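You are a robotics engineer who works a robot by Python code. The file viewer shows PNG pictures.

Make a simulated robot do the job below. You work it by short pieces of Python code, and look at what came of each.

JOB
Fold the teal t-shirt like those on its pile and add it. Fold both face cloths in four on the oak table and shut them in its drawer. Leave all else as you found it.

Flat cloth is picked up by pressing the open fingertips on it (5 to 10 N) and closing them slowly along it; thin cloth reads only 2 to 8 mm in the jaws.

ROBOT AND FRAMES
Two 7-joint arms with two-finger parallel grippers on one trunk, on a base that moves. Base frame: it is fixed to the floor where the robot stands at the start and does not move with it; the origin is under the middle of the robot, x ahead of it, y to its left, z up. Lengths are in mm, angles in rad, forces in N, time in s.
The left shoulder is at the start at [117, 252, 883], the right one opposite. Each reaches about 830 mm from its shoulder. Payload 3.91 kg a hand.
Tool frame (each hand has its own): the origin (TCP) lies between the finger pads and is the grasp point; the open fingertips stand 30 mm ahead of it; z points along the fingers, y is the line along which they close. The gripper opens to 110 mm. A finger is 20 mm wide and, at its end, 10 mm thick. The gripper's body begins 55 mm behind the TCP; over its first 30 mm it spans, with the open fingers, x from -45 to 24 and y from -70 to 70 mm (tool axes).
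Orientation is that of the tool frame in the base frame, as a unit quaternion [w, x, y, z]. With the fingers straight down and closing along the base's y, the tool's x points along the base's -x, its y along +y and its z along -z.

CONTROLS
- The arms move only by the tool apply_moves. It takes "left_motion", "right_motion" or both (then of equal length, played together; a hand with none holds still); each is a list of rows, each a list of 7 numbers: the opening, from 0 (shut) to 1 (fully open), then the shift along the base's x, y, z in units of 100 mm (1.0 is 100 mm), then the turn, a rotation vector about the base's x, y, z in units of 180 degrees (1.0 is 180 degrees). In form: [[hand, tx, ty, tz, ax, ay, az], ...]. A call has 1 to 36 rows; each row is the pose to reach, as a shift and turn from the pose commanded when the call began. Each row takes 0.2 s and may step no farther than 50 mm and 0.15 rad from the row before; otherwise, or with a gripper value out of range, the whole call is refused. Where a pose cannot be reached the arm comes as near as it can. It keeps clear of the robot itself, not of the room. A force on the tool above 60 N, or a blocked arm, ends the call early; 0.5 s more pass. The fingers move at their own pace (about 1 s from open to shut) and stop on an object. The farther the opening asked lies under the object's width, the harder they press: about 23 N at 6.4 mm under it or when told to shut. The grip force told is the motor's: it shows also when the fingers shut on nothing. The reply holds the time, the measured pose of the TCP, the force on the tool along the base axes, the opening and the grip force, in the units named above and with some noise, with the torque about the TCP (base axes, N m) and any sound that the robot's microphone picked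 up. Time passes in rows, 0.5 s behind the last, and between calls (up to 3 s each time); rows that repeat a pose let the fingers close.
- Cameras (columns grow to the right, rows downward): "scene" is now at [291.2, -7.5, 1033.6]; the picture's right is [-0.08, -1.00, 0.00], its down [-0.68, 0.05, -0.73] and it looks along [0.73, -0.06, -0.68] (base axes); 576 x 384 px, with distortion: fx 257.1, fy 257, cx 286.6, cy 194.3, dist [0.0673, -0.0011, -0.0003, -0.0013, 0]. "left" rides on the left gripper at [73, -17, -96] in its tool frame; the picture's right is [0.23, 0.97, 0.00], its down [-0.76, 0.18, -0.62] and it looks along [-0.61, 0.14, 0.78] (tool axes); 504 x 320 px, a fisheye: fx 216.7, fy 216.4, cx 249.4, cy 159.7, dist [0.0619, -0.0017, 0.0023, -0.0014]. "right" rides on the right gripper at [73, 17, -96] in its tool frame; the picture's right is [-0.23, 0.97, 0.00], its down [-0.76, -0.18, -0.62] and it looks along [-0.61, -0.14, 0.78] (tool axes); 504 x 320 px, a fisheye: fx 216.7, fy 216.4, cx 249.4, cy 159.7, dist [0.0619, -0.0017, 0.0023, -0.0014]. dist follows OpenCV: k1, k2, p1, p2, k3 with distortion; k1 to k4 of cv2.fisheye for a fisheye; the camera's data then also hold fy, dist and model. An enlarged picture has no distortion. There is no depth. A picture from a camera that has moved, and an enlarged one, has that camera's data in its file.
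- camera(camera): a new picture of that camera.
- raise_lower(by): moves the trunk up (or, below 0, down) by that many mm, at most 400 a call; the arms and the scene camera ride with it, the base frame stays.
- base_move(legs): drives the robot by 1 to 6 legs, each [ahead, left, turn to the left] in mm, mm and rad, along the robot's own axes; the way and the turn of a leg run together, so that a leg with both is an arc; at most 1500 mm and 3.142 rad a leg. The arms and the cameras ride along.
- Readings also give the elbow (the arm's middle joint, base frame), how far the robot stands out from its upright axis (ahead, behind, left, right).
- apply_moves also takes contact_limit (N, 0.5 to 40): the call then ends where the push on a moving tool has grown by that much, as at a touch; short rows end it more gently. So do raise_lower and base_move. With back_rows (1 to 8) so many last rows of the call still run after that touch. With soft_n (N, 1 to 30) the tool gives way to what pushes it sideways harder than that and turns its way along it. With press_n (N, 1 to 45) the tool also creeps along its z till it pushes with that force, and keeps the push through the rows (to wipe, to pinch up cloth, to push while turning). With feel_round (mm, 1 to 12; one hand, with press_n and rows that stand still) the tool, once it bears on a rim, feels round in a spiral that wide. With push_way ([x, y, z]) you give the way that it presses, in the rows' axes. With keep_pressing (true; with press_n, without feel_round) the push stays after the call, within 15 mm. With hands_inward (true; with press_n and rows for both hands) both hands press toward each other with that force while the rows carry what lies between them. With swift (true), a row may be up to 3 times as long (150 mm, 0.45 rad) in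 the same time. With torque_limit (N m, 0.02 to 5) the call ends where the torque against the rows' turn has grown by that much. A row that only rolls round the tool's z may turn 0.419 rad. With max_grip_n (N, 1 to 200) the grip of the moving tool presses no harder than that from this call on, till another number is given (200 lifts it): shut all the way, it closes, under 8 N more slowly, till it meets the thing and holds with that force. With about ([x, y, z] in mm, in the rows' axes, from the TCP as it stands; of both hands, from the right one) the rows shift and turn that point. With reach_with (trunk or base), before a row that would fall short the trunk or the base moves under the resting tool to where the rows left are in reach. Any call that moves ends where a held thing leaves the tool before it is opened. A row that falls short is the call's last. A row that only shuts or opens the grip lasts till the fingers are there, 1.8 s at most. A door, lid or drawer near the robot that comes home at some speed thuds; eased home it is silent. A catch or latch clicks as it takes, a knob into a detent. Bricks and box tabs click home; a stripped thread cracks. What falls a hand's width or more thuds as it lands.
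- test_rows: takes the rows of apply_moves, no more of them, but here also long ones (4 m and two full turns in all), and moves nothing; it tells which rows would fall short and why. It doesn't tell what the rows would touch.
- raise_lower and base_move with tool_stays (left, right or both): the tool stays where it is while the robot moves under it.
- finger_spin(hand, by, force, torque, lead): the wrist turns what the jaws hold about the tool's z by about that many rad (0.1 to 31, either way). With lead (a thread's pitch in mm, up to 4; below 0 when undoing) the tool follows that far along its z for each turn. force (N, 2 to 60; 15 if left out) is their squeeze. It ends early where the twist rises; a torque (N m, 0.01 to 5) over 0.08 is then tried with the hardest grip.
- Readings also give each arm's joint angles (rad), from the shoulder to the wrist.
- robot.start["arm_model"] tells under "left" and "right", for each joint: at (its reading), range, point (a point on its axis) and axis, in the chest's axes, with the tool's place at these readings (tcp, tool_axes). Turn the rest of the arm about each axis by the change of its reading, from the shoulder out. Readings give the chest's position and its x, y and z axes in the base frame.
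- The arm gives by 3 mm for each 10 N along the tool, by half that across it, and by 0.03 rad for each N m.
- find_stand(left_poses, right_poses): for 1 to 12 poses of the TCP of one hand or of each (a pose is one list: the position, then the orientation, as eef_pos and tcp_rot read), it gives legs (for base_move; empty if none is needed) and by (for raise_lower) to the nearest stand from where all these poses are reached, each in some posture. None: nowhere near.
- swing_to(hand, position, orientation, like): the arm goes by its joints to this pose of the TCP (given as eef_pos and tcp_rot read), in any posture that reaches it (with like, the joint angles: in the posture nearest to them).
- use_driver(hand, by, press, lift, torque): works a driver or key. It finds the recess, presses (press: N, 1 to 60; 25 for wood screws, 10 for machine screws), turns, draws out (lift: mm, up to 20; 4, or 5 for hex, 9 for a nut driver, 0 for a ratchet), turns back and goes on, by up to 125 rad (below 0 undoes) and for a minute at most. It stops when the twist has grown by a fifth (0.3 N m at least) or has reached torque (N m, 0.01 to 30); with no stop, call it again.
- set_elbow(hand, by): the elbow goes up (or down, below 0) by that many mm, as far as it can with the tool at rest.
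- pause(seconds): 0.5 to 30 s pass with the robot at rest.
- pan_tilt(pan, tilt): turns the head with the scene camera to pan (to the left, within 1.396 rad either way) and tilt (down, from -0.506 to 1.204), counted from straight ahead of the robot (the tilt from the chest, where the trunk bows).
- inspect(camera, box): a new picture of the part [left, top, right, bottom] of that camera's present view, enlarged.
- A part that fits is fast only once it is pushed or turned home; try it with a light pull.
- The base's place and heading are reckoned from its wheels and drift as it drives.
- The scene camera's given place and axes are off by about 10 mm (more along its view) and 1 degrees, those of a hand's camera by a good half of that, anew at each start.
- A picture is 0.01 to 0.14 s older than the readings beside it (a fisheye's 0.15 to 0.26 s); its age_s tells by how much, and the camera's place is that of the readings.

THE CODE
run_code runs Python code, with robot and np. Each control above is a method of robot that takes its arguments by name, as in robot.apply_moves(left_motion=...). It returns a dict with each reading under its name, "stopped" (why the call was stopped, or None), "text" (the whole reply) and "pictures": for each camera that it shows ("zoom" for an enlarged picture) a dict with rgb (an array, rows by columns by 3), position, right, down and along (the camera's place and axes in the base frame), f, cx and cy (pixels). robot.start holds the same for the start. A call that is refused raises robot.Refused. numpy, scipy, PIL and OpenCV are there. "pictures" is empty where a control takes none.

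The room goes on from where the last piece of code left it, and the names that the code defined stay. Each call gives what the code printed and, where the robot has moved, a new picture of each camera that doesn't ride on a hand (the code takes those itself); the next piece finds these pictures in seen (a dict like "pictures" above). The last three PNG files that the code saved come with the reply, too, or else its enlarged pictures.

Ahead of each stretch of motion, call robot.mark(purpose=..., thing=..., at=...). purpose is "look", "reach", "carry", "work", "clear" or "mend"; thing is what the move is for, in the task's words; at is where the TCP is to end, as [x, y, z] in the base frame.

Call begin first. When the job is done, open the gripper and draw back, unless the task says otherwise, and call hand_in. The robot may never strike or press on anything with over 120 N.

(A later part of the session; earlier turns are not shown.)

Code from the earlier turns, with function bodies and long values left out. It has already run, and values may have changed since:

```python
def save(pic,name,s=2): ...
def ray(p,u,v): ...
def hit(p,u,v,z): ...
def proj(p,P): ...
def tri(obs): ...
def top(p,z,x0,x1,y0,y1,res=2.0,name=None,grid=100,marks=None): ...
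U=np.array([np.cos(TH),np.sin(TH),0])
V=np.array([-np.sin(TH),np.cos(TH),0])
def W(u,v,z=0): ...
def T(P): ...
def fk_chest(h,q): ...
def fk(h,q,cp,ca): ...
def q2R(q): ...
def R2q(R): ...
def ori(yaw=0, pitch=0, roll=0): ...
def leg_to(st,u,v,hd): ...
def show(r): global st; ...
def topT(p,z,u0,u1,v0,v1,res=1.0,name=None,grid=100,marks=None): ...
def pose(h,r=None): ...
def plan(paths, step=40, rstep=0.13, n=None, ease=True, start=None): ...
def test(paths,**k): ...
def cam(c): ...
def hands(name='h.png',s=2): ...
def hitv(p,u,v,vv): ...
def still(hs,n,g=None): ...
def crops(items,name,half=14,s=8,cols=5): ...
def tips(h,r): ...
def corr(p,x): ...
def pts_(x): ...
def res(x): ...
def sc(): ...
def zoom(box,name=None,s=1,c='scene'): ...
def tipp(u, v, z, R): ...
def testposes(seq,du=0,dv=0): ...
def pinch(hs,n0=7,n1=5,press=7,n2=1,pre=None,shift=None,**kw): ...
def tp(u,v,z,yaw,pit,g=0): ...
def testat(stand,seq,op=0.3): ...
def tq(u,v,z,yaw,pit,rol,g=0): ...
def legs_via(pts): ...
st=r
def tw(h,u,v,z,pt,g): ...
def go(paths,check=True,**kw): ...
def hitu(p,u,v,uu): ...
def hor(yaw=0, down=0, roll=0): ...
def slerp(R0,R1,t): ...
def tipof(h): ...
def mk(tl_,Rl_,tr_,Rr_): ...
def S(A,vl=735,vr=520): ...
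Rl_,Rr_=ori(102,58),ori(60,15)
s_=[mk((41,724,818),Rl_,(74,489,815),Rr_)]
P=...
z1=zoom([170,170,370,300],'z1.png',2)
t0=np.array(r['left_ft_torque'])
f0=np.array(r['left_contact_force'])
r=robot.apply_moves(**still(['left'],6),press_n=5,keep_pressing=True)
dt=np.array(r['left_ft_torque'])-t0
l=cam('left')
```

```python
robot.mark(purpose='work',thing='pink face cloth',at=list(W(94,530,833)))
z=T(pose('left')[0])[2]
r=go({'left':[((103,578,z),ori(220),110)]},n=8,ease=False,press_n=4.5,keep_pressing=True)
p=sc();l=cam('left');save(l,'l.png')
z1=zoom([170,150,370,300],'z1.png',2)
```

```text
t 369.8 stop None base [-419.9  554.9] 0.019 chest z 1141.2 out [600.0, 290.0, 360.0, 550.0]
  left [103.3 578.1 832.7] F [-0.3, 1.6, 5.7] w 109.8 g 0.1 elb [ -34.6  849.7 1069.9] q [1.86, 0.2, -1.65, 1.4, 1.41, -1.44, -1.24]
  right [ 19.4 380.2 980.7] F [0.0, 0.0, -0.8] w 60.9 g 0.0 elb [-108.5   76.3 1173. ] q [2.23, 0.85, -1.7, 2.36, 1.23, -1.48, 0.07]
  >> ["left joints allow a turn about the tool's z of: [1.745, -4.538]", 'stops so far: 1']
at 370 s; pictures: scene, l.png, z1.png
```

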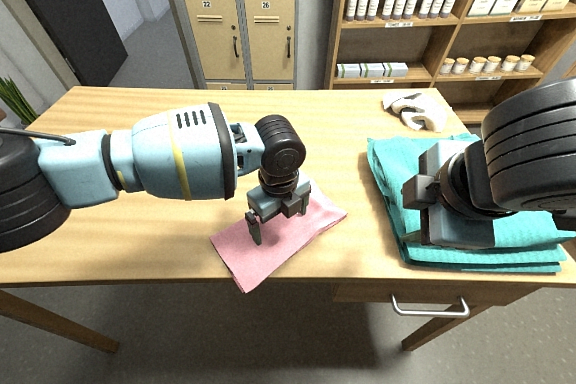

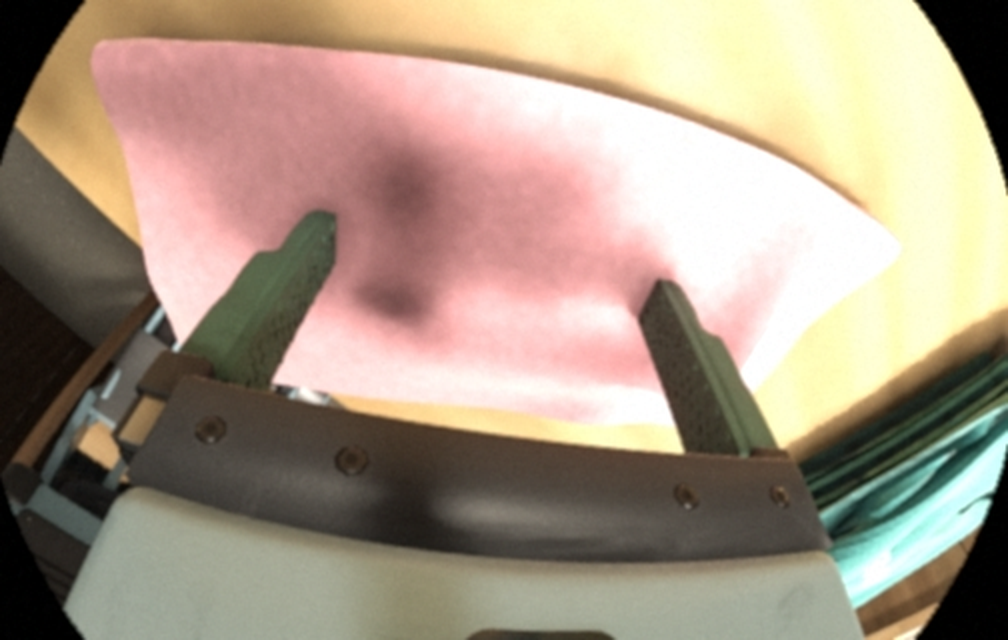

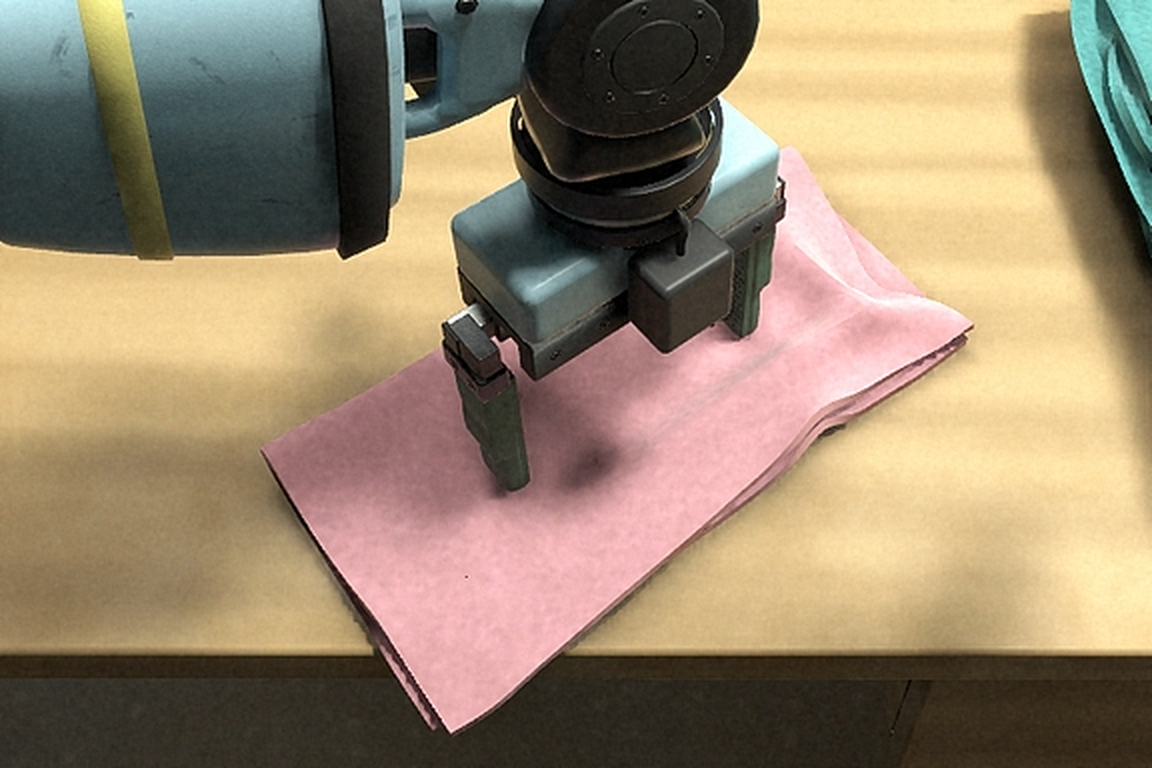

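```python
z=T(pose('left')[0])[2]
r=go({'left':[((92,530,z),ori(270),110)]},n=10,ease=False,press_n=4.5)
robot.mark(purpose='clear',thing='pink face cloth',at=list(W(60,800,980)))
r=go({'left':[((92,532,870),ori(270),110),((80,650,940),ori(255,5),90),((60,820,980),ori(240,10),60)]})
p=sc()
z1=zoom([220,150,380,320],'z1.png',2)
topT(z1,806,-80,260,420,660,0.4,'t.png',50)
```

```text
t 372.3 stop None base [-419.9  554.9] 0.019 chest z 1141.2 out [580.0, 290.0, 320.0, 550.0]
  left [ 92.  530.2 832.7] F [0.5, 1.8, 5.0] w 109.8 g 0.0 elb [ -35.5  810.3 1053. ] q [1.81, 0.08, -1.57, 1.33, 1.35, -1.49, -0.34]
  right [ 19.5 380.3 980.7] F [0.0, 0.1, -0.7] w 60.9 g 0.0 elb [-108.5   76.3 1173. ] q [2.23, 0.85, -1.7, 2.36, 1.23, -1.48, 0.07]
  >> ["left joints allow a turn about the tool's z of: [2.618, -3.665]", 'stops so far: 1']
t 375.2 stop None base [-419.9  555. ] 0.019 chest z 1140.3 out [530.0, 290.0, 580.0, 550.0]
  left [ 59.2 820.  978.2] F [-0.2, 0.7, -0.2] w 60.1 g 0.2 elb [-152.6 1070.3 1128.9] q [2.01, 0.98, -1.42, 2.04, 1.46, -1.59, -1.05]
  right [ 19.7 380.2 980.6] F [-0.2, 0.2, -0.6] w 60.9 g 0.1 elb [-108.5   76.3 1173. ] q [2.23, 0.85, -1.7, 2.36, 1.23, -1.48, 0.06]
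  >> ["left joints allow a turn about the tool's z of: [1.92, -4.014]", 'stops so far: 1']
at 375 s; pictures: scene, z1.png, t.png
```

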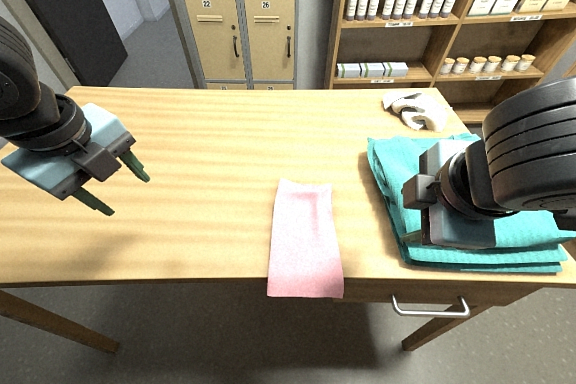

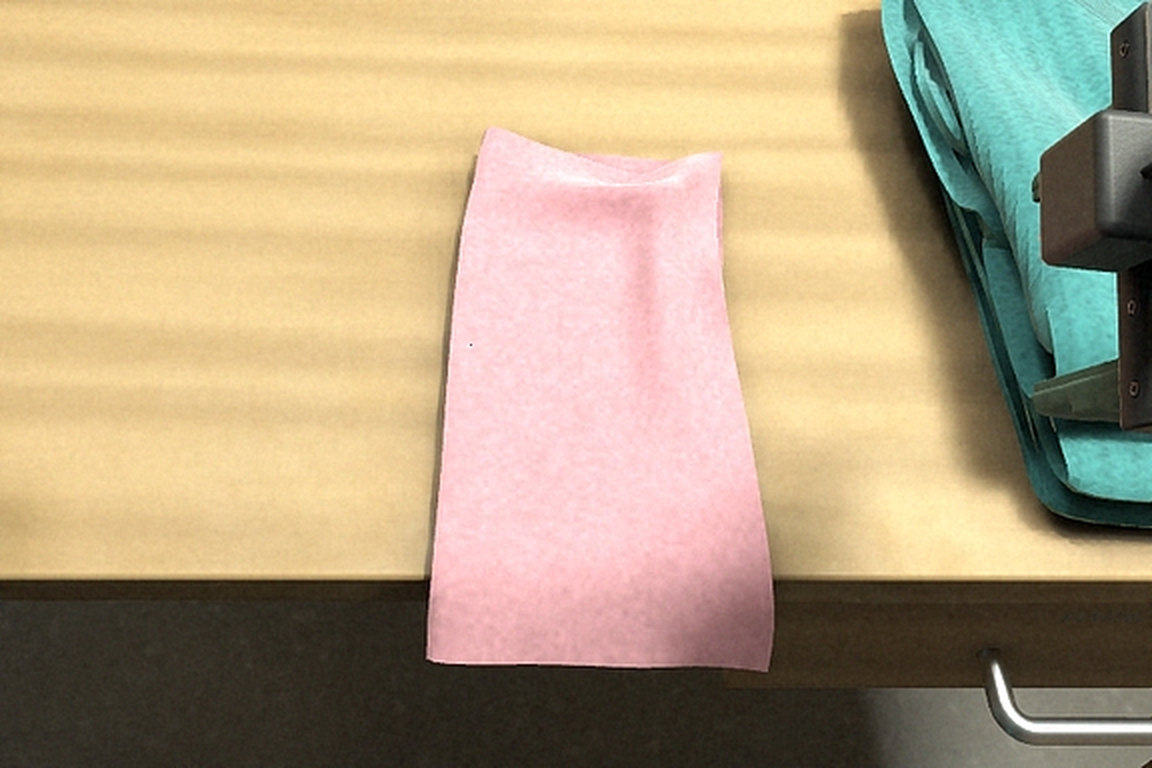

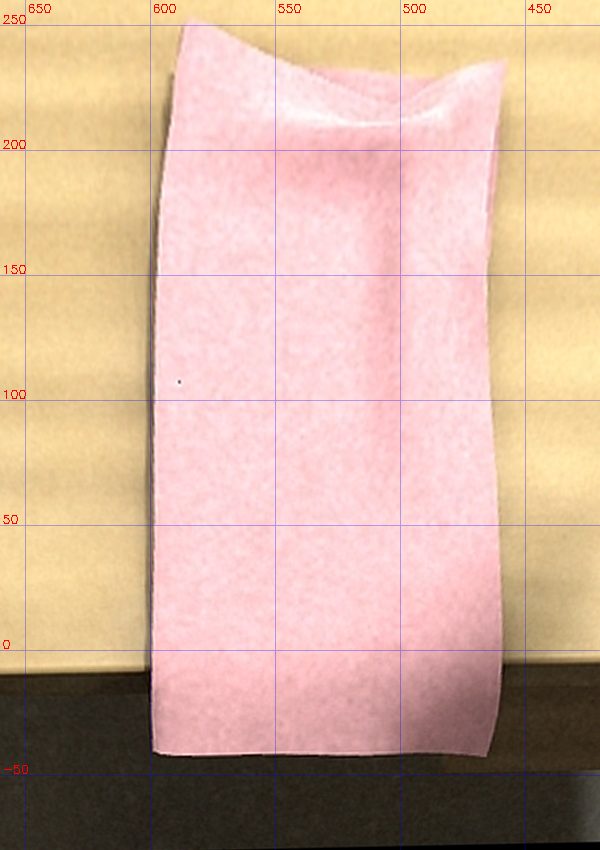

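```python
v0=527
seq=[tq(-60,v0,800,90,80,0),tq(-13,v0,795,90,80,0),tq(0,v0,900,90,55,0),tq(-10,v0,1075,90,20,0),tq(-45,v0,1060,90,10,0),tq(-35,v0,1025,90,10,0),tq(80,v0,950,90,20,0),tq(160,v0,905,90,35,0),tq(90,v0,908,90,50,0),tq(40,v0,872,90,65,0),tq(-12,v0,818,90,78,0),tq(-60,v0,820,90,80,0)]
for s0 in [(-500,555,0),(-540,555,0),(-570,555,0),(-500,640,0)]: testat(s0,{'right':seq})
```

```text
(-500, 555, 0) every row is in reach
(-540, 555, 0) every row is in reach
(-570, 555, 0) every row is in reach
(-500, 640, 0) every row is in reach
at 375 s; pictures: scene
```

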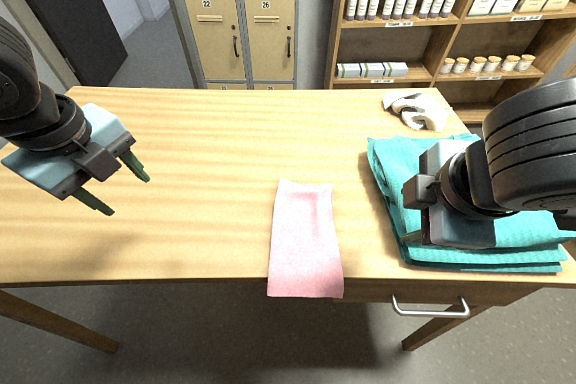

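```python
robot.mark(purpose='reach',thing='pink face cloth',at=list(W(-43,527,800)))
r=robot.base_move(legs=[leg_to(st,-520,555,0)]);st=r;show(r)
if not r['stopped']:
    r=go({'right':[tq(-65,470,880,88,55,0,60),tq(-62,v0,797,90,80,0,60)]})
    p=sc();r_=cam('right');save(r_,'r.png')
    z1=zoom([220,130,380,290],'z1.png',2)
```

```text
t 376.9 stop None base [-516.3  558.2] 0.003 chest z 1140.4 out [540.0, 290.0, 580.0, 550.0]
  left [-34.8 811.9 977.6] F [-0.3, 0.3, -0.1] w 60.1 g 0.1 elb [-243.5 1065.2 1128.9] q [2.01, 0.97, -1.43, 2.04, 1.46, -1.59, -1.05]
  right [-82.5 372.8 980.3] F [0.1, 0.0, -0.9] w 60.9 g 0.0 elb [-216.9   71.8 1173.1] q [2.23, 0.85, -1.7, 2.36, 1.23, -1.48, 0.06]
  >> ['stops so far: 1']
t 379.1 stop None base [-516.5  558.2] 0.003 chest z 1141.2 out [530.0, 290.0, 580.0, 340.0]
  left [-35.7 811.7 977.9] F [0.3, 0.3, -0.2] w 60.1 g 0.0 elb [-243.5 1065.2 1128.9] q [2.01, 0.97, -1.43, 2.04, 1.45, -1.59, -1.05]
  right [-91.8 527.5 802.5] F [0.7, 2.0, -0.5] w 60.9 g 0.1 elb [-151.5  293.4  992.2] q [1.67, 0.09, -2.27, 1.94, -0.23, -1.99, 0.62]
  >> ["right joints allow a turn about the tool's z of: [3.316, -4.014]", 'stops so far: 1']
at 379 s; pictures: scene, r.png, z1.png
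```

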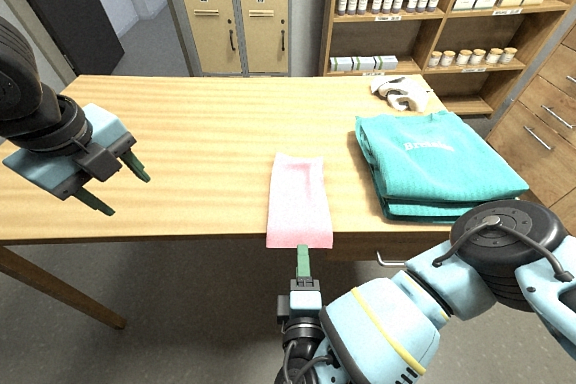

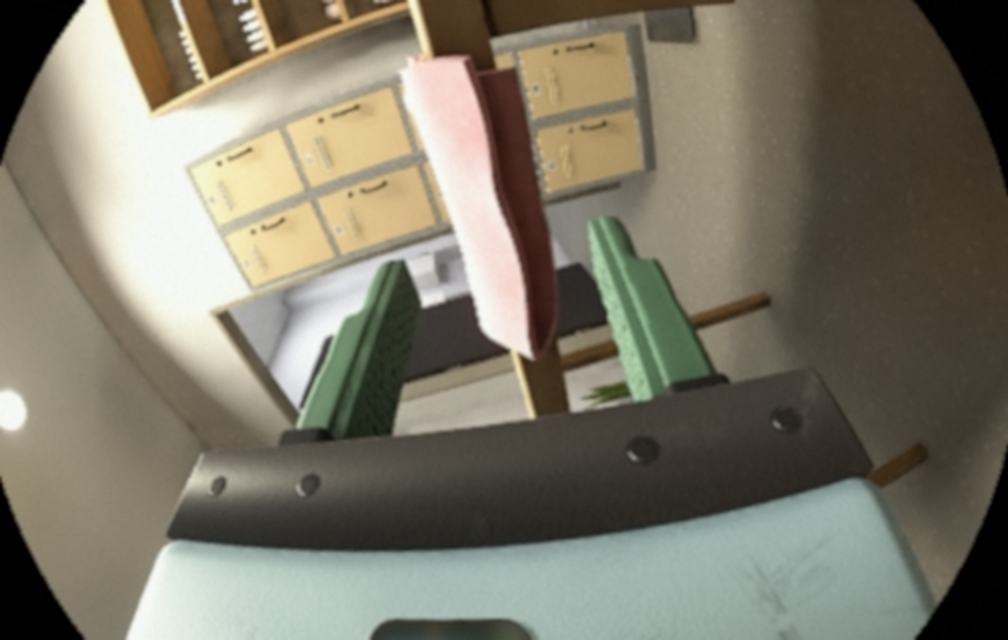

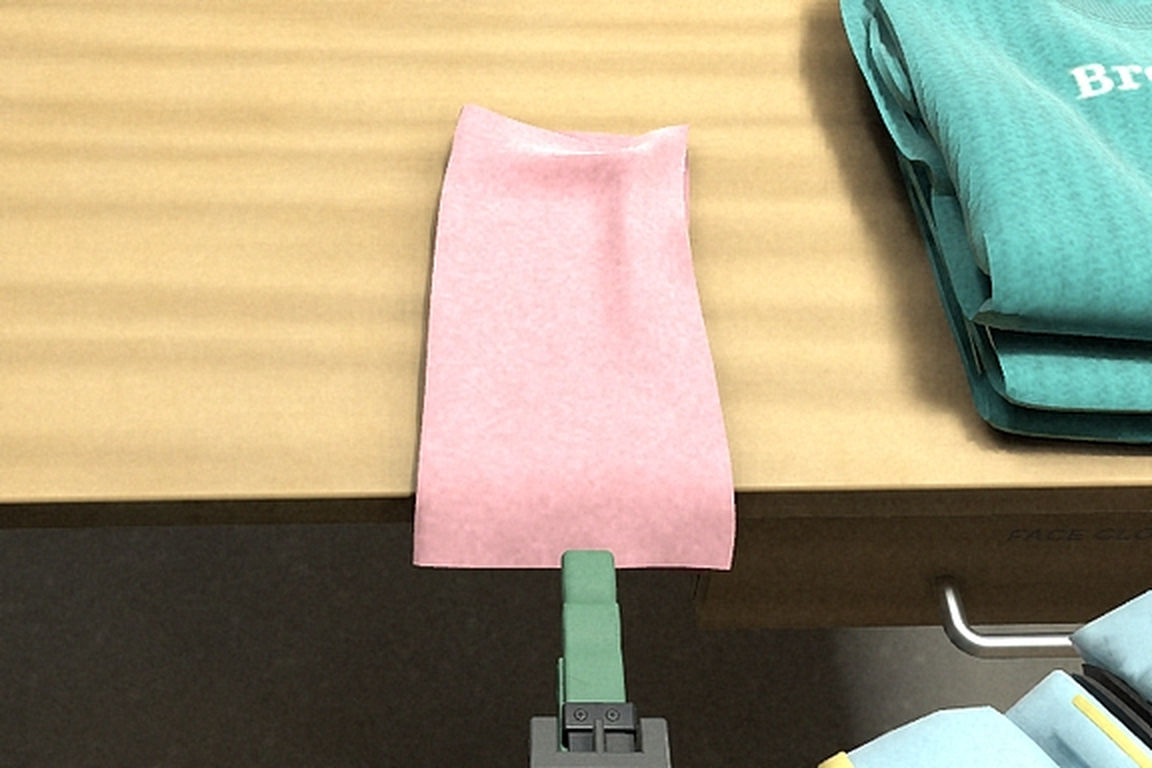

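```python
print('edge',T(hit(z1,380/2,496/2,800)),T(hit(z1,780/2,490/2,800)))
print('end',[T(hit(z1,a/2,b/2,793)) for a,b in [(414,566),(730,569)]])
X,e=tri([(z1,414/2,566/2),(r_,538/2,358/2)]);print(T(X),e)
X,e=tri([(z1,730/2,569/2),(r_,468/2,58/2)]);print(T(X),e)
X,e=tri([(z1,588/2,551/2),(r_,398/2,262/2)]);print('tip',T(X),e, tipof('right')[0])
for v in (527,): print('low',hitv(r_,543/2,220/2,v),'top',hitv(r_,508/2,220/2,v))
```

```text
edge [ -6.9 616.6 800. ] [ -3.3 438.2 800. ]
end [array([-37.9, 600.2, 793. ]), array([-39. , 463.5, 793. ])]
[-36.4 600.2 790.8] [array([ 0.3, -0.3]), array([0.2, 0.3])]
[-36.9 463.5 788.9] [array([-0.9,  0.2]), array([-0.6, -1. ])]
tip [-51.  524.8 831.4] [array([ 2.7, -1.4]), array([1.9, 2.9])] [-62.3 527.4 797.2]
low [-42.2 527.  777. ] top [-33.7 527.  789.1]
at 379 s; pictures: none, as the robot has not moved
```

```python
v0=529
r=go({'right':[tq(-13,v0,797,90,80,0,56)]},step=25,quiet=True)
r=go({'right':[tq(-11,v0,803,90,80,0,0)]},n=4,ease=False,hold=1)
if r['right_width']>4:
    robot.mark(purpose='work',thing='pink face cloth',at=list(W(-20,v0,1105)))
    r=go({'right':[tq(0,v0,890,90,58,0),tq(10,v0,1000,90,32,0),tq(-15,v0,1078,90,12,0)]},step=32)
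p=sc();r_=cam('right');save(r_,'r.png');save(p,'s.png')
```

```text
t 381.4 stop None base [-516.5  558.2] 0.003 chest z 1139.7 out [530.0, 290.0, 580.0, 360.0]
  left [-35.7 811.8 977.7] F [-0.1, 0.5, -0.5] w 60.1 g 0.1 elb [-243.5 1065.2 1127.9] q [2.02, 0.97, -1.42, 2.04, 1.46, -1.6, -1.05]
  right [-41.1 528.7 807.4] F [0.3, 2.0, -0.4] w 8.4 g 6.6 elb [-160.5  260.1  978. ] q [1.61, 0.2, -2.1, 1.86, -0.34, -1.8, 0.46]
  >> ["right joints allow a turn about the tool's z of: [3.491, -4.014]", 'stops so far: 1']
t 384.4 stop None base [-516.5  558.2] 0.003 chest z 1139.1 out [540.0, 290.0, 580.0, 380.0]
  left [-35.6 811.7 978.2] F [-0.7, 0.5, 0.0] w 60.1 g 0.1 elb [-243.4 1065.1 1131.1] q [2.04, 0.98, -1.45, 2.04, 1.46, -1.58, -1.05]
  right [ -21.5  529.2 1108.5] F [0.1, -0.4, -0.9] w 8.1 g 6.5 elb [-138.1  241.3 1215.9] q [2.3, 0.27, -1.38, 1.63, 1.62, -1.77, -0.21]
  >> ["right joints allow a turn about the tool's z of: [3.142, -2.793]", 'stops so far: 1']
at 386 s; pictures: scene, r.png, s.png
```

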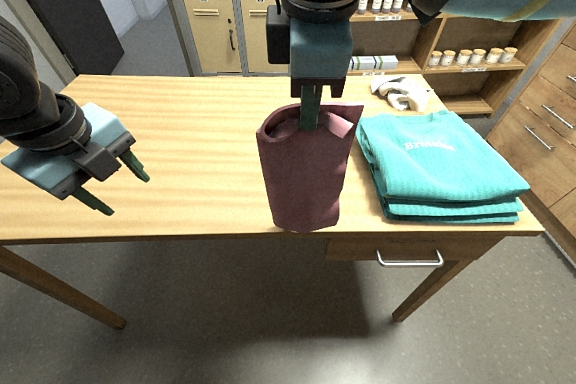

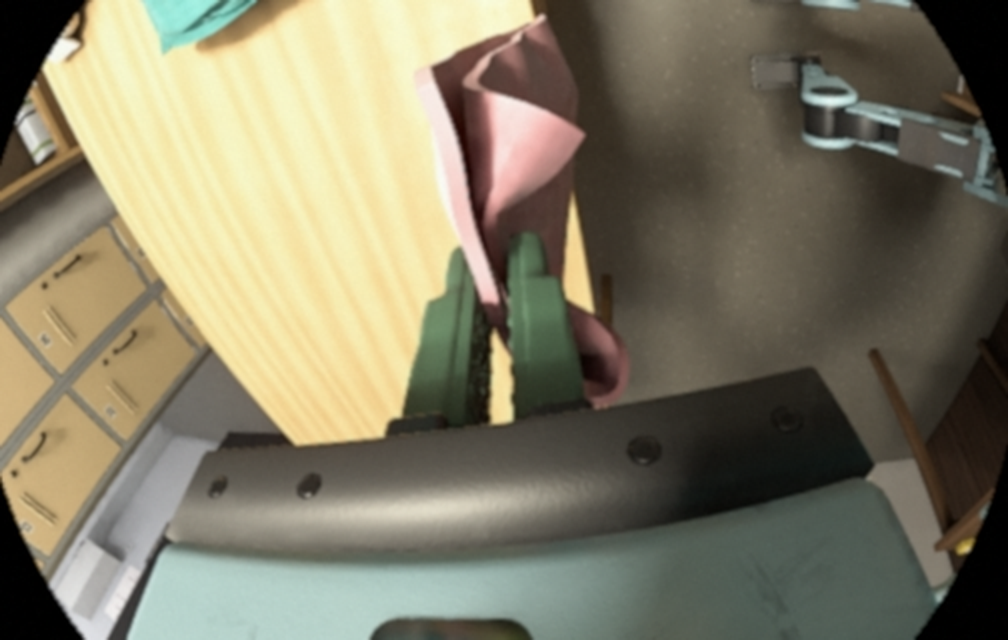

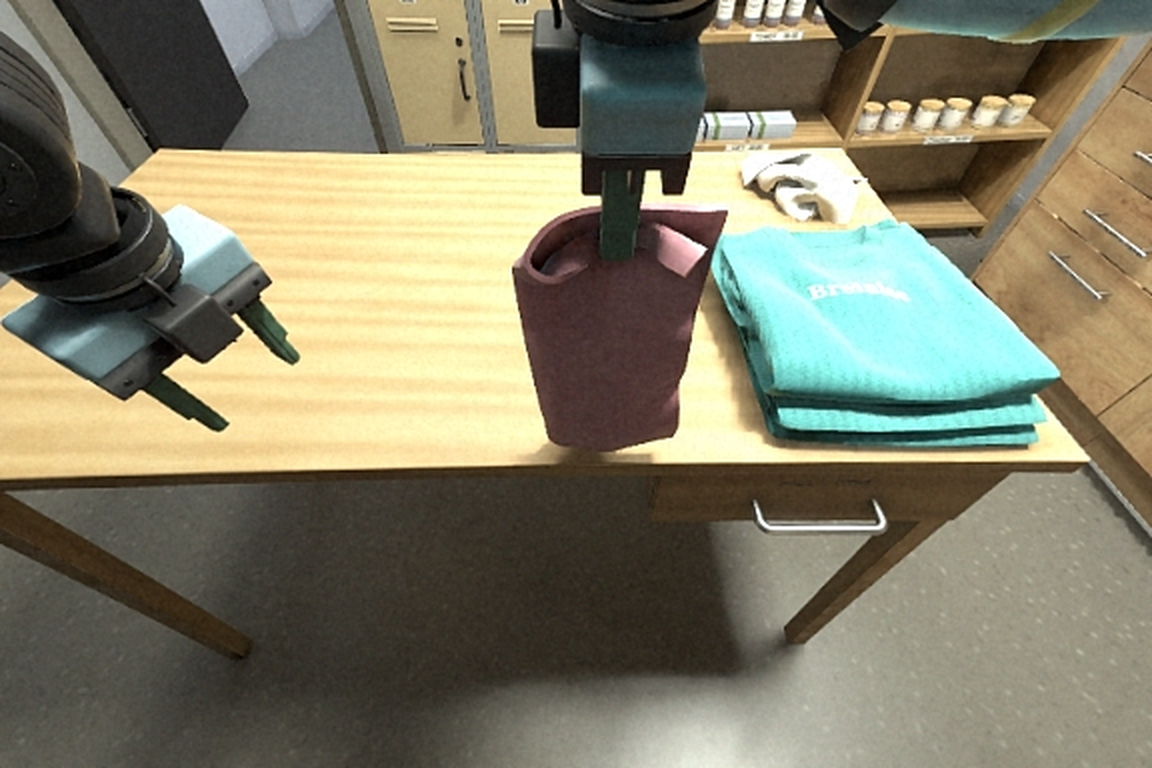

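```python
r=go({'right':[tq(-40,v0,1058,90,10,0),tq(-32,v0,1018,90,12,0),tq(55,v0,955,90,20,0),tq(128,v0,908,90,32,0)]},step=24)
p=sc();r_=cam('right');save(r_,'r.png')
z1=zoom([220,130,380,290],'z1.png',2)
topT(z1,803,-80,260,420,660,0.4,'t.png',50)
```

```text
t 390.4 stop None base [-516.5  558.2] 0.003 chest z 1140.7 out [660.0, 290.0, 580.0, 370.0]
  left [-35.5 811.8 977.7] F [-0.2, 0.2, -0.9] w 60.1 g 0.1 elb [-243.5 1065.  1132. ] q [2.03, 0.98, -1.45, 2.04, 1.46, -1.58, -1.05]
  right [112.8 529.7 931.9] F [-0.2, 0.6, -1.1] w 8.1 g 6.3 elb [-123.9  255.3 1120. ] q [2.02, 0.23, -1.65, 1.44, 1.02, -1.31, -0.27]
  >> ["right joints allow a turn about the tool's z of: [4.189, -2.793]", 'stops so far: 1']
at 392 s; pictures: scene, r.png, z1.png, t.png
```

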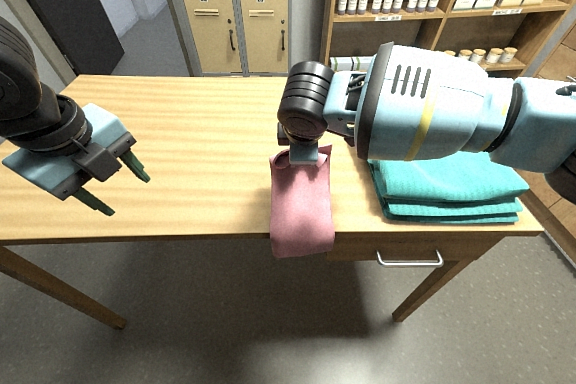

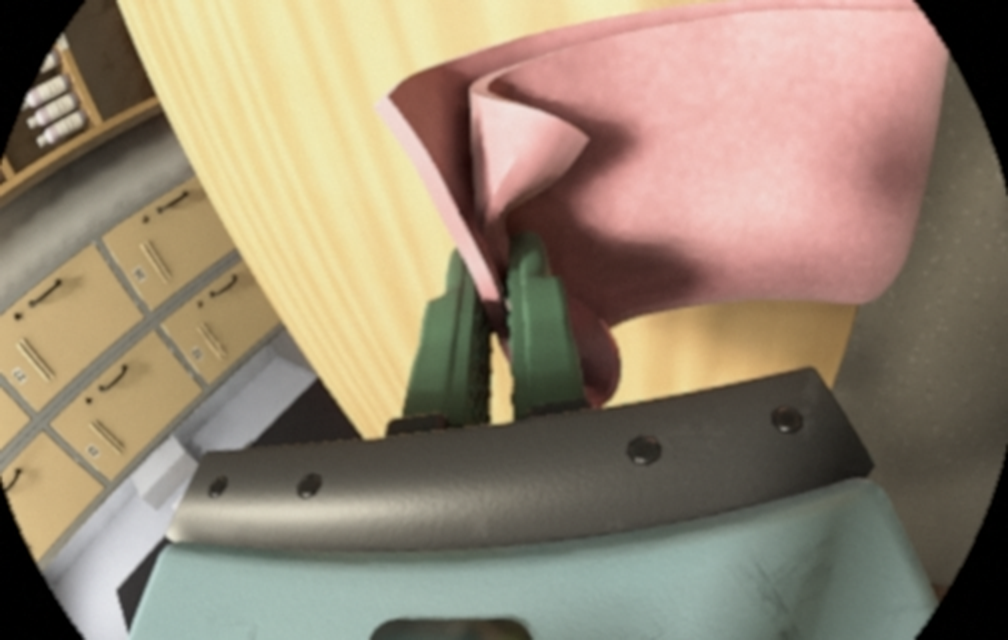

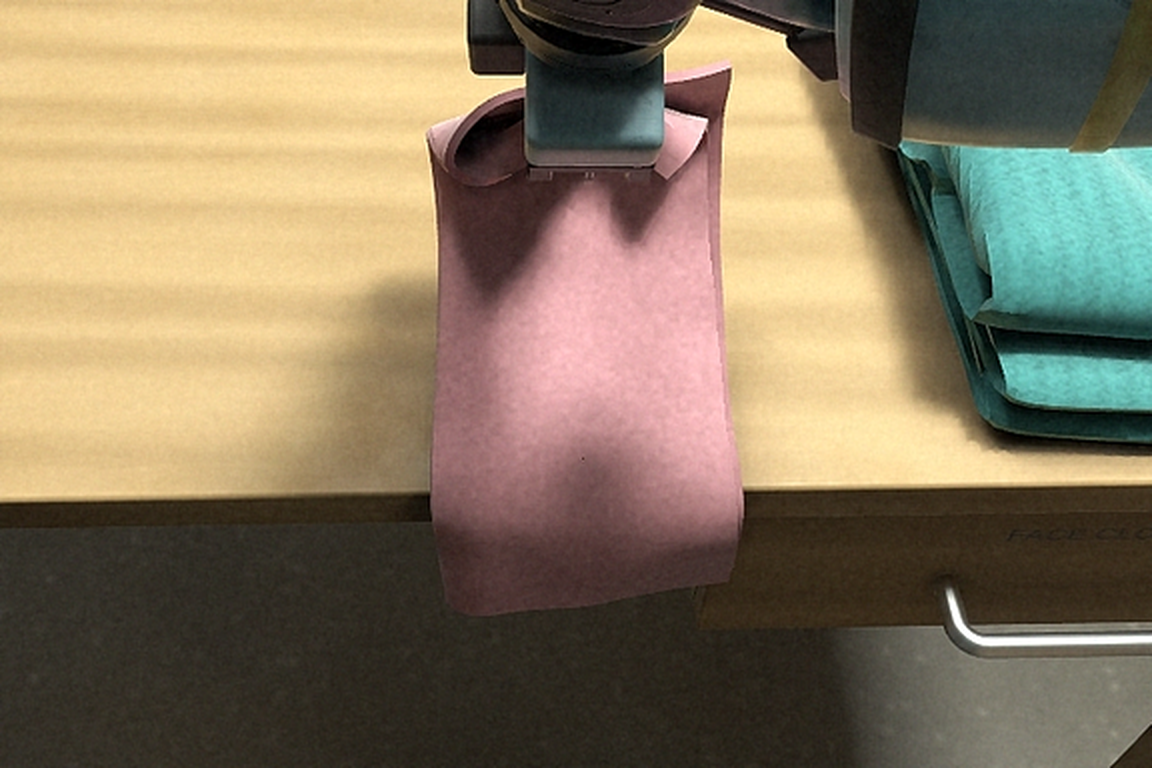

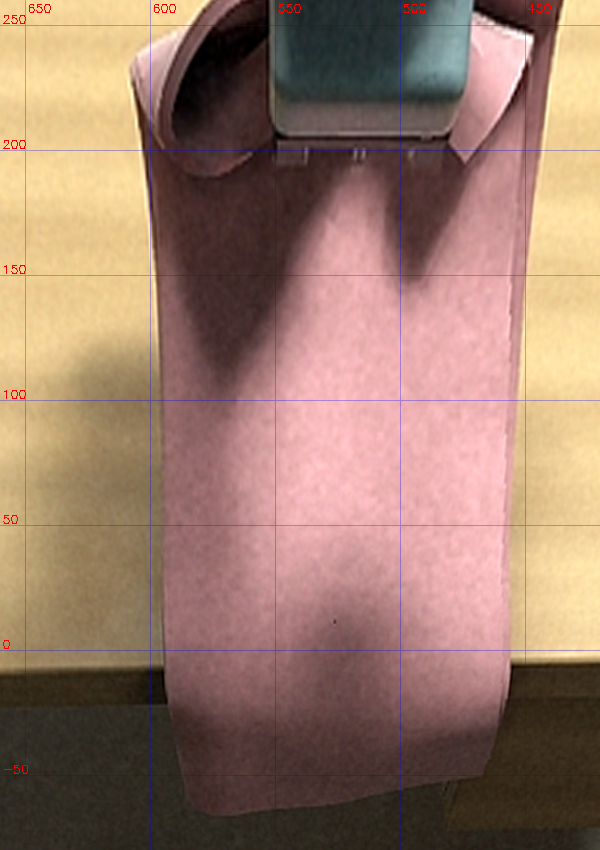

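```python
r=go({'right':[tq(166,v0,903,90,36,0)]},step=20,quiet=True)
r=go({'right':[tq(100,v0,915,90,50,0),tq(48,v0,890,90,68,0)]},step=22)
p=sc();r_=cam('right');save(r_,'r.png')
z1=zoom([220,130,380,290],'z1.png',2)
l=cam('left');save(l,'l.png')
```

```text
t 395.0 stop None base [-516.5  558.2] 0.003 chest z 1139.8 out [570.0, 290.0, 580.0, 380.0]
  left [-35.6 811.8 977.8] F [-0.5, 0.6, -0.1] w 60.1 g 0.0 elb [-243.3 1065.2 1129.1] q [2.02, 0.97, -1.43, 2.04, 1.46, -1.59, -1.05]
  right [ 19.7 528.7 901.9] F [0.7, 1.6, -1.0] w 8.1 g 6.3 elb [-130.4  240.2 1078.1] q [1.92, 0.27, -1.95, 1.96, 0.14, -1.62, 0.38]
  >> ["right joints allow a turn about the tool's z of: [4.014, -2.269]", 'stops so far: 1']
at 395 s; pictures: scene, r.png, z1.png, l.png
```

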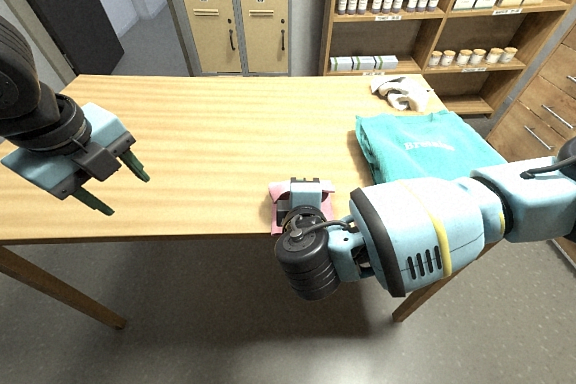

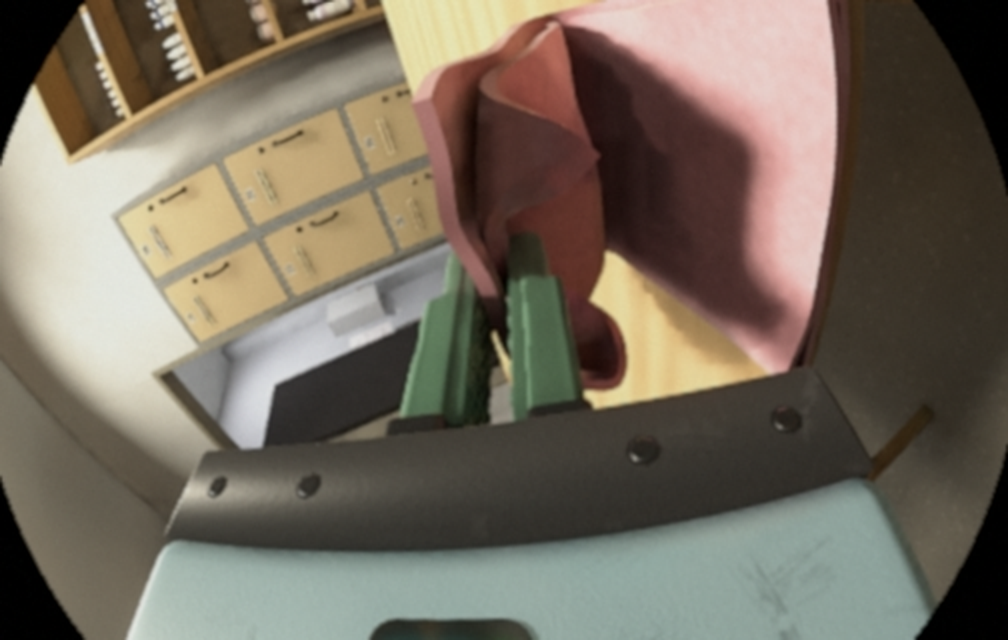

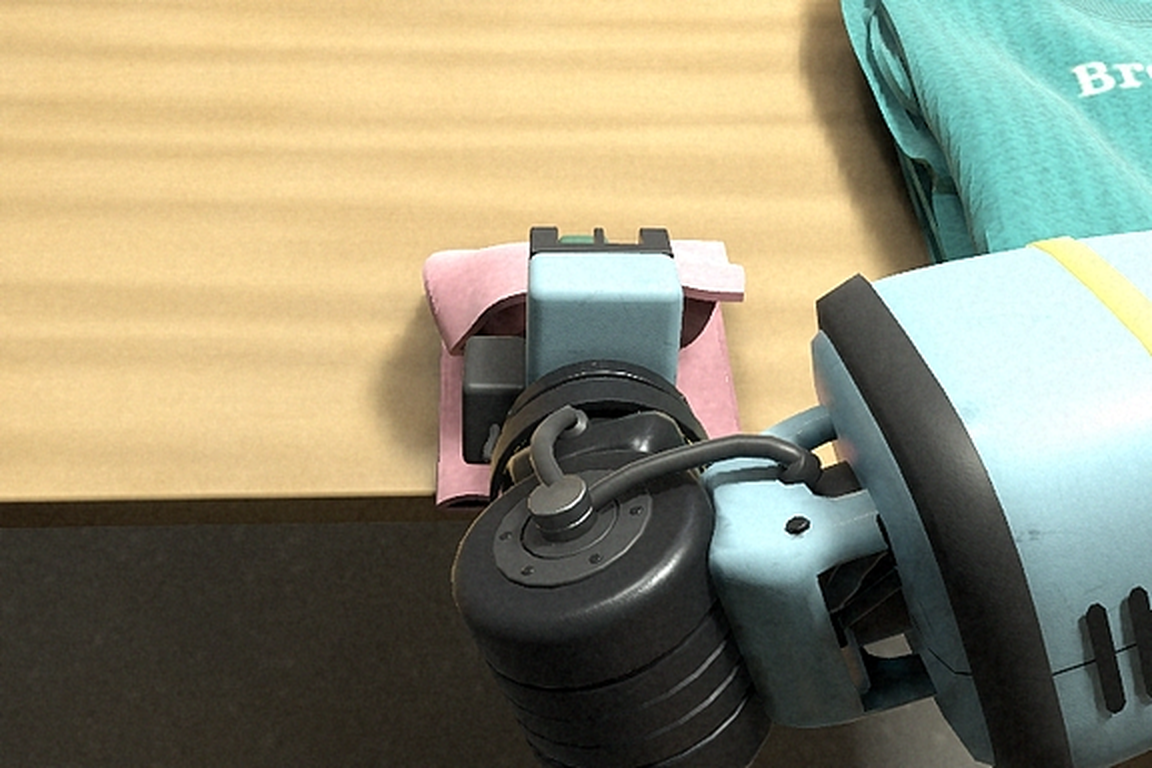

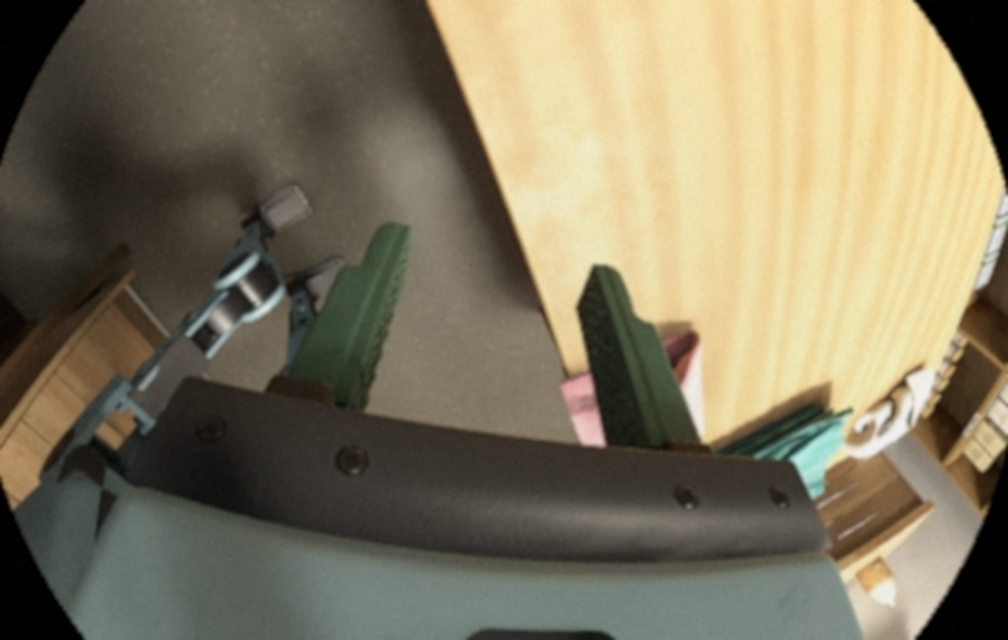

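```python
print('lower end',T(hit(z1,438/2,503/2,806)),[T(hit(r_,a/2,b/2,806)) for a,b in [(835,40),(832,200),(795,360)]])
r=go({'right':[tq(12,v0,874,90,78,0),tq(-4,v0,852,90,82,0)]},step=20)
p=sc();r_=cam('right');save(r_,'r.png')
z1=zoom([220,130,380,290],'z1.png',2)
```

```text
lower end [-14.6 590.1 806. ] [array([ -9.4, 469.8, 806. ]), array([-12.9, 514.1, 806. ]), array([-12.7, 579.3, 806. ])]
t 396.3 stop None base [-516.5  558.2] 0.003 chest z 1140.7 out [530.0, 290.0, 580.0, 360.0]
  left [-35.6 811.8 977.6] F [-0.4, 0.2, -0.3] w 60.1 g 0.1 elb [-243.3 1065.2 1129.1] q [2.02, 0.97, -1.43, 2.04, 1.46, -1.59, -1.05]
  right [-34.1 529.1 856.2] F [0.6, 1.7, -0.8] w 8.1 g 6.1 elb [-140.5  267.6 1024. ] q [1.76, 0.18, -2.13, 1.95, -0.23, -1.87, 0.5]
  >> ["right joints allow a turn about the tool's z of: [3.665, -4.014]", 'stops so far: 1']
at 397 s; pictures: scene, r.png, z1.png
```

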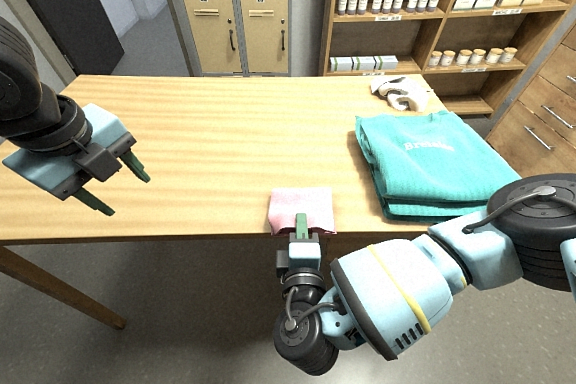

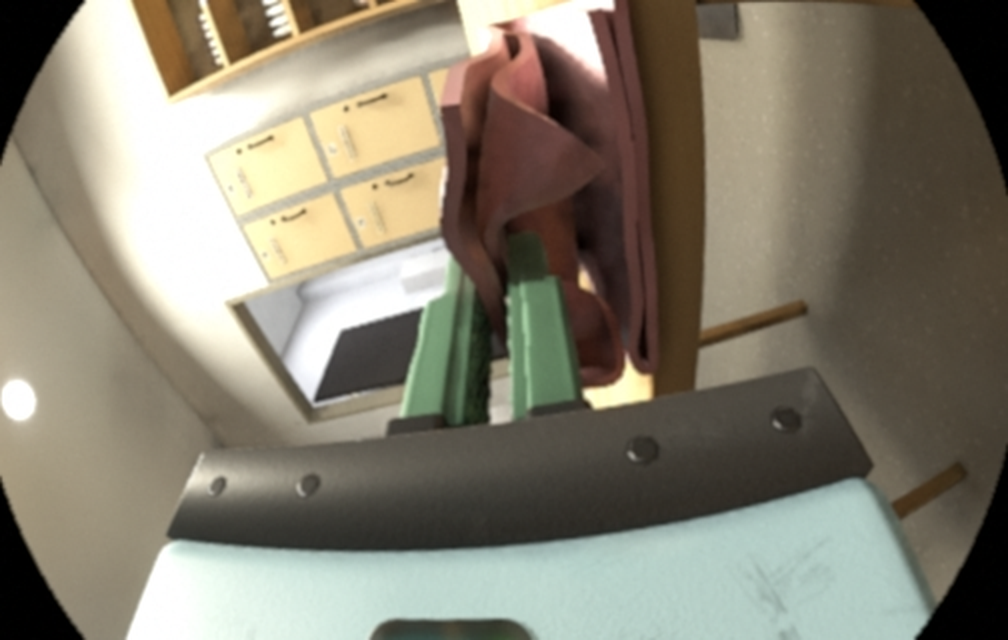

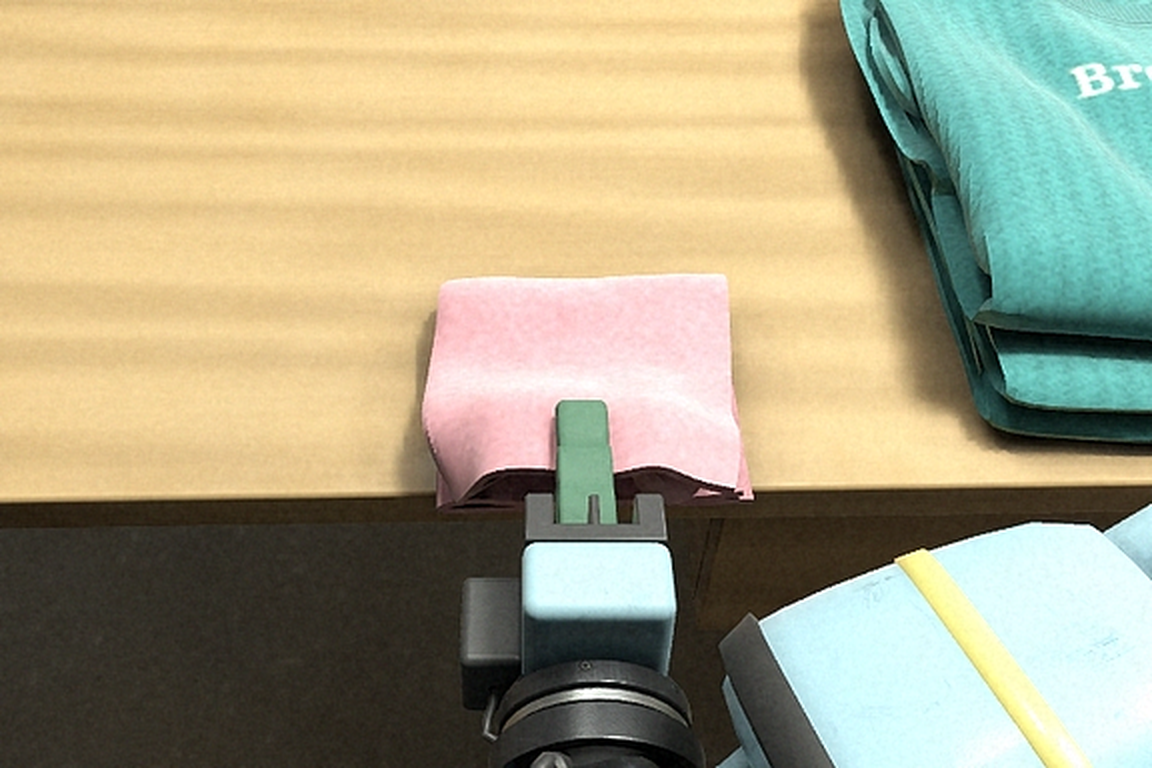

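```python
z3=zoom([200,0,400,200],'z3.png',2,'right')
z1=zoom([255,200,350,255],'z1.png',2)
```

```text
at 397 s; pictures: z3.png, z1.png
```

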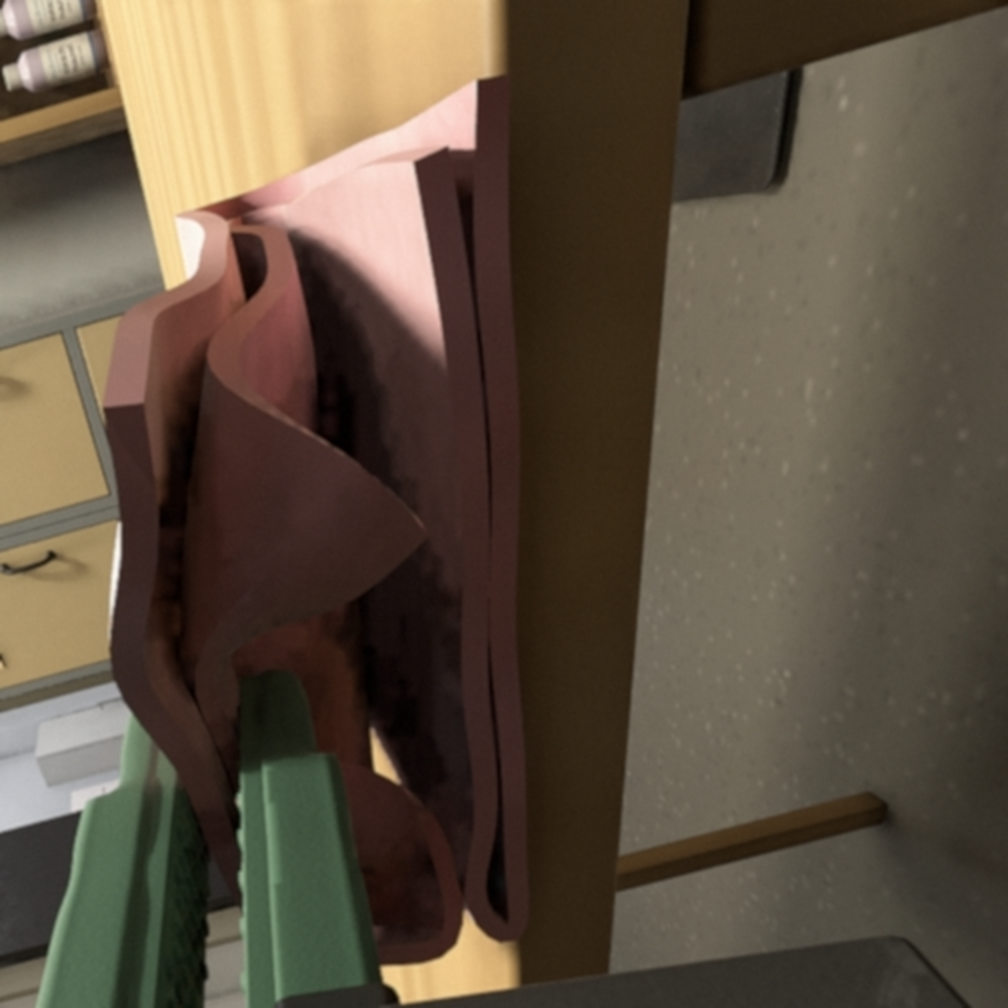

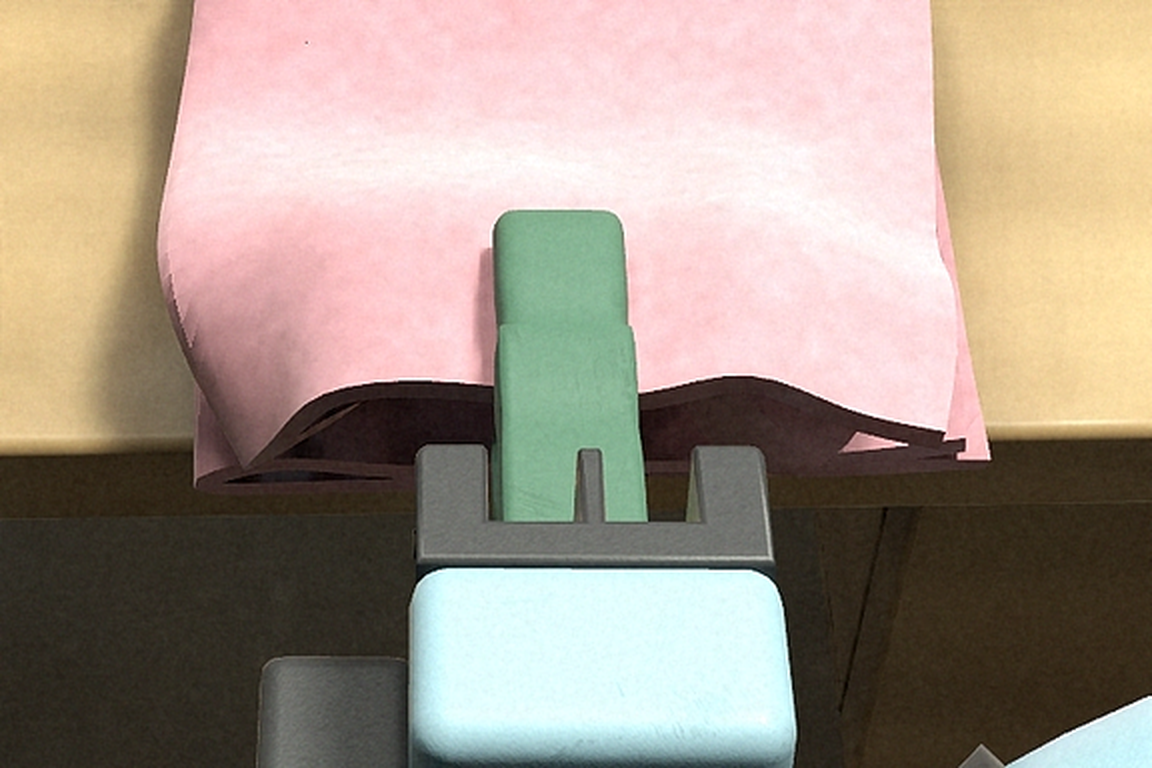

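```python
print(T(z3['position']))
for u in (-20,-10,0,10,20): print(u,hitu(z3,425/2,535/2,u),hitu(z3,212/2,358/2,u),hitu(z3,205/2,660/2,u))
X,e=tri([(z1,945/2,437/2),(z3,125/2,407/2)]);print('top corner',T(X),e)
X,e=tri([(z1,245/2,467/2),(z3,455/2,945/2)]);print('left corner',T(X),e)
X,e=tri([(z1,990/2,460/2),(z3,480/2,80/2)]);print('bottom corner',T(X),e)
X,e=tri([(z1,197/2,485/2),(z3,500/2,938/2)]);print('bottom left',T(X),e)
```

```text
[-130.5  456.7  853.3]
-20 [-20.  499.7 818. ] [-20.  471.5 842.3] [-20.  509.1 852.4]
-10 [-10.  503.6 814.8] [-10.  472.8 841.3] [-10.  513.9 852.3]
0 [  0.  507.5 811.6] [ -0.  474.2 840.3] [ -0.  518.6 852.3]
10 [ 10.  511.4 808.4] [ 10.  475.5 839.3] [ 10.  523.4 852.2]
20 [ 20.  515.3 805.3] [ 20.  476.9 838.3] [ 20.  528.1 852.1]
top corner [-38.4 470.3 854.1] [array([-2.5,  0.8]), array([-2.2, -3.9])]
left corner [-22.4 581.5 818.9] [array([-0.7,  1.2]), array([-0.8, -0.9])]
bottom corner [-12.1 452.9 805.8] [array([-1.8,  0.4]), array([-0.9, -3.5])]
bottom left [-17.7 589.9 807.1] [array([ 0.8, -1.3]), array([1. , 0.9])]
at 397 s; pictures: none, as the robot has not moved
```

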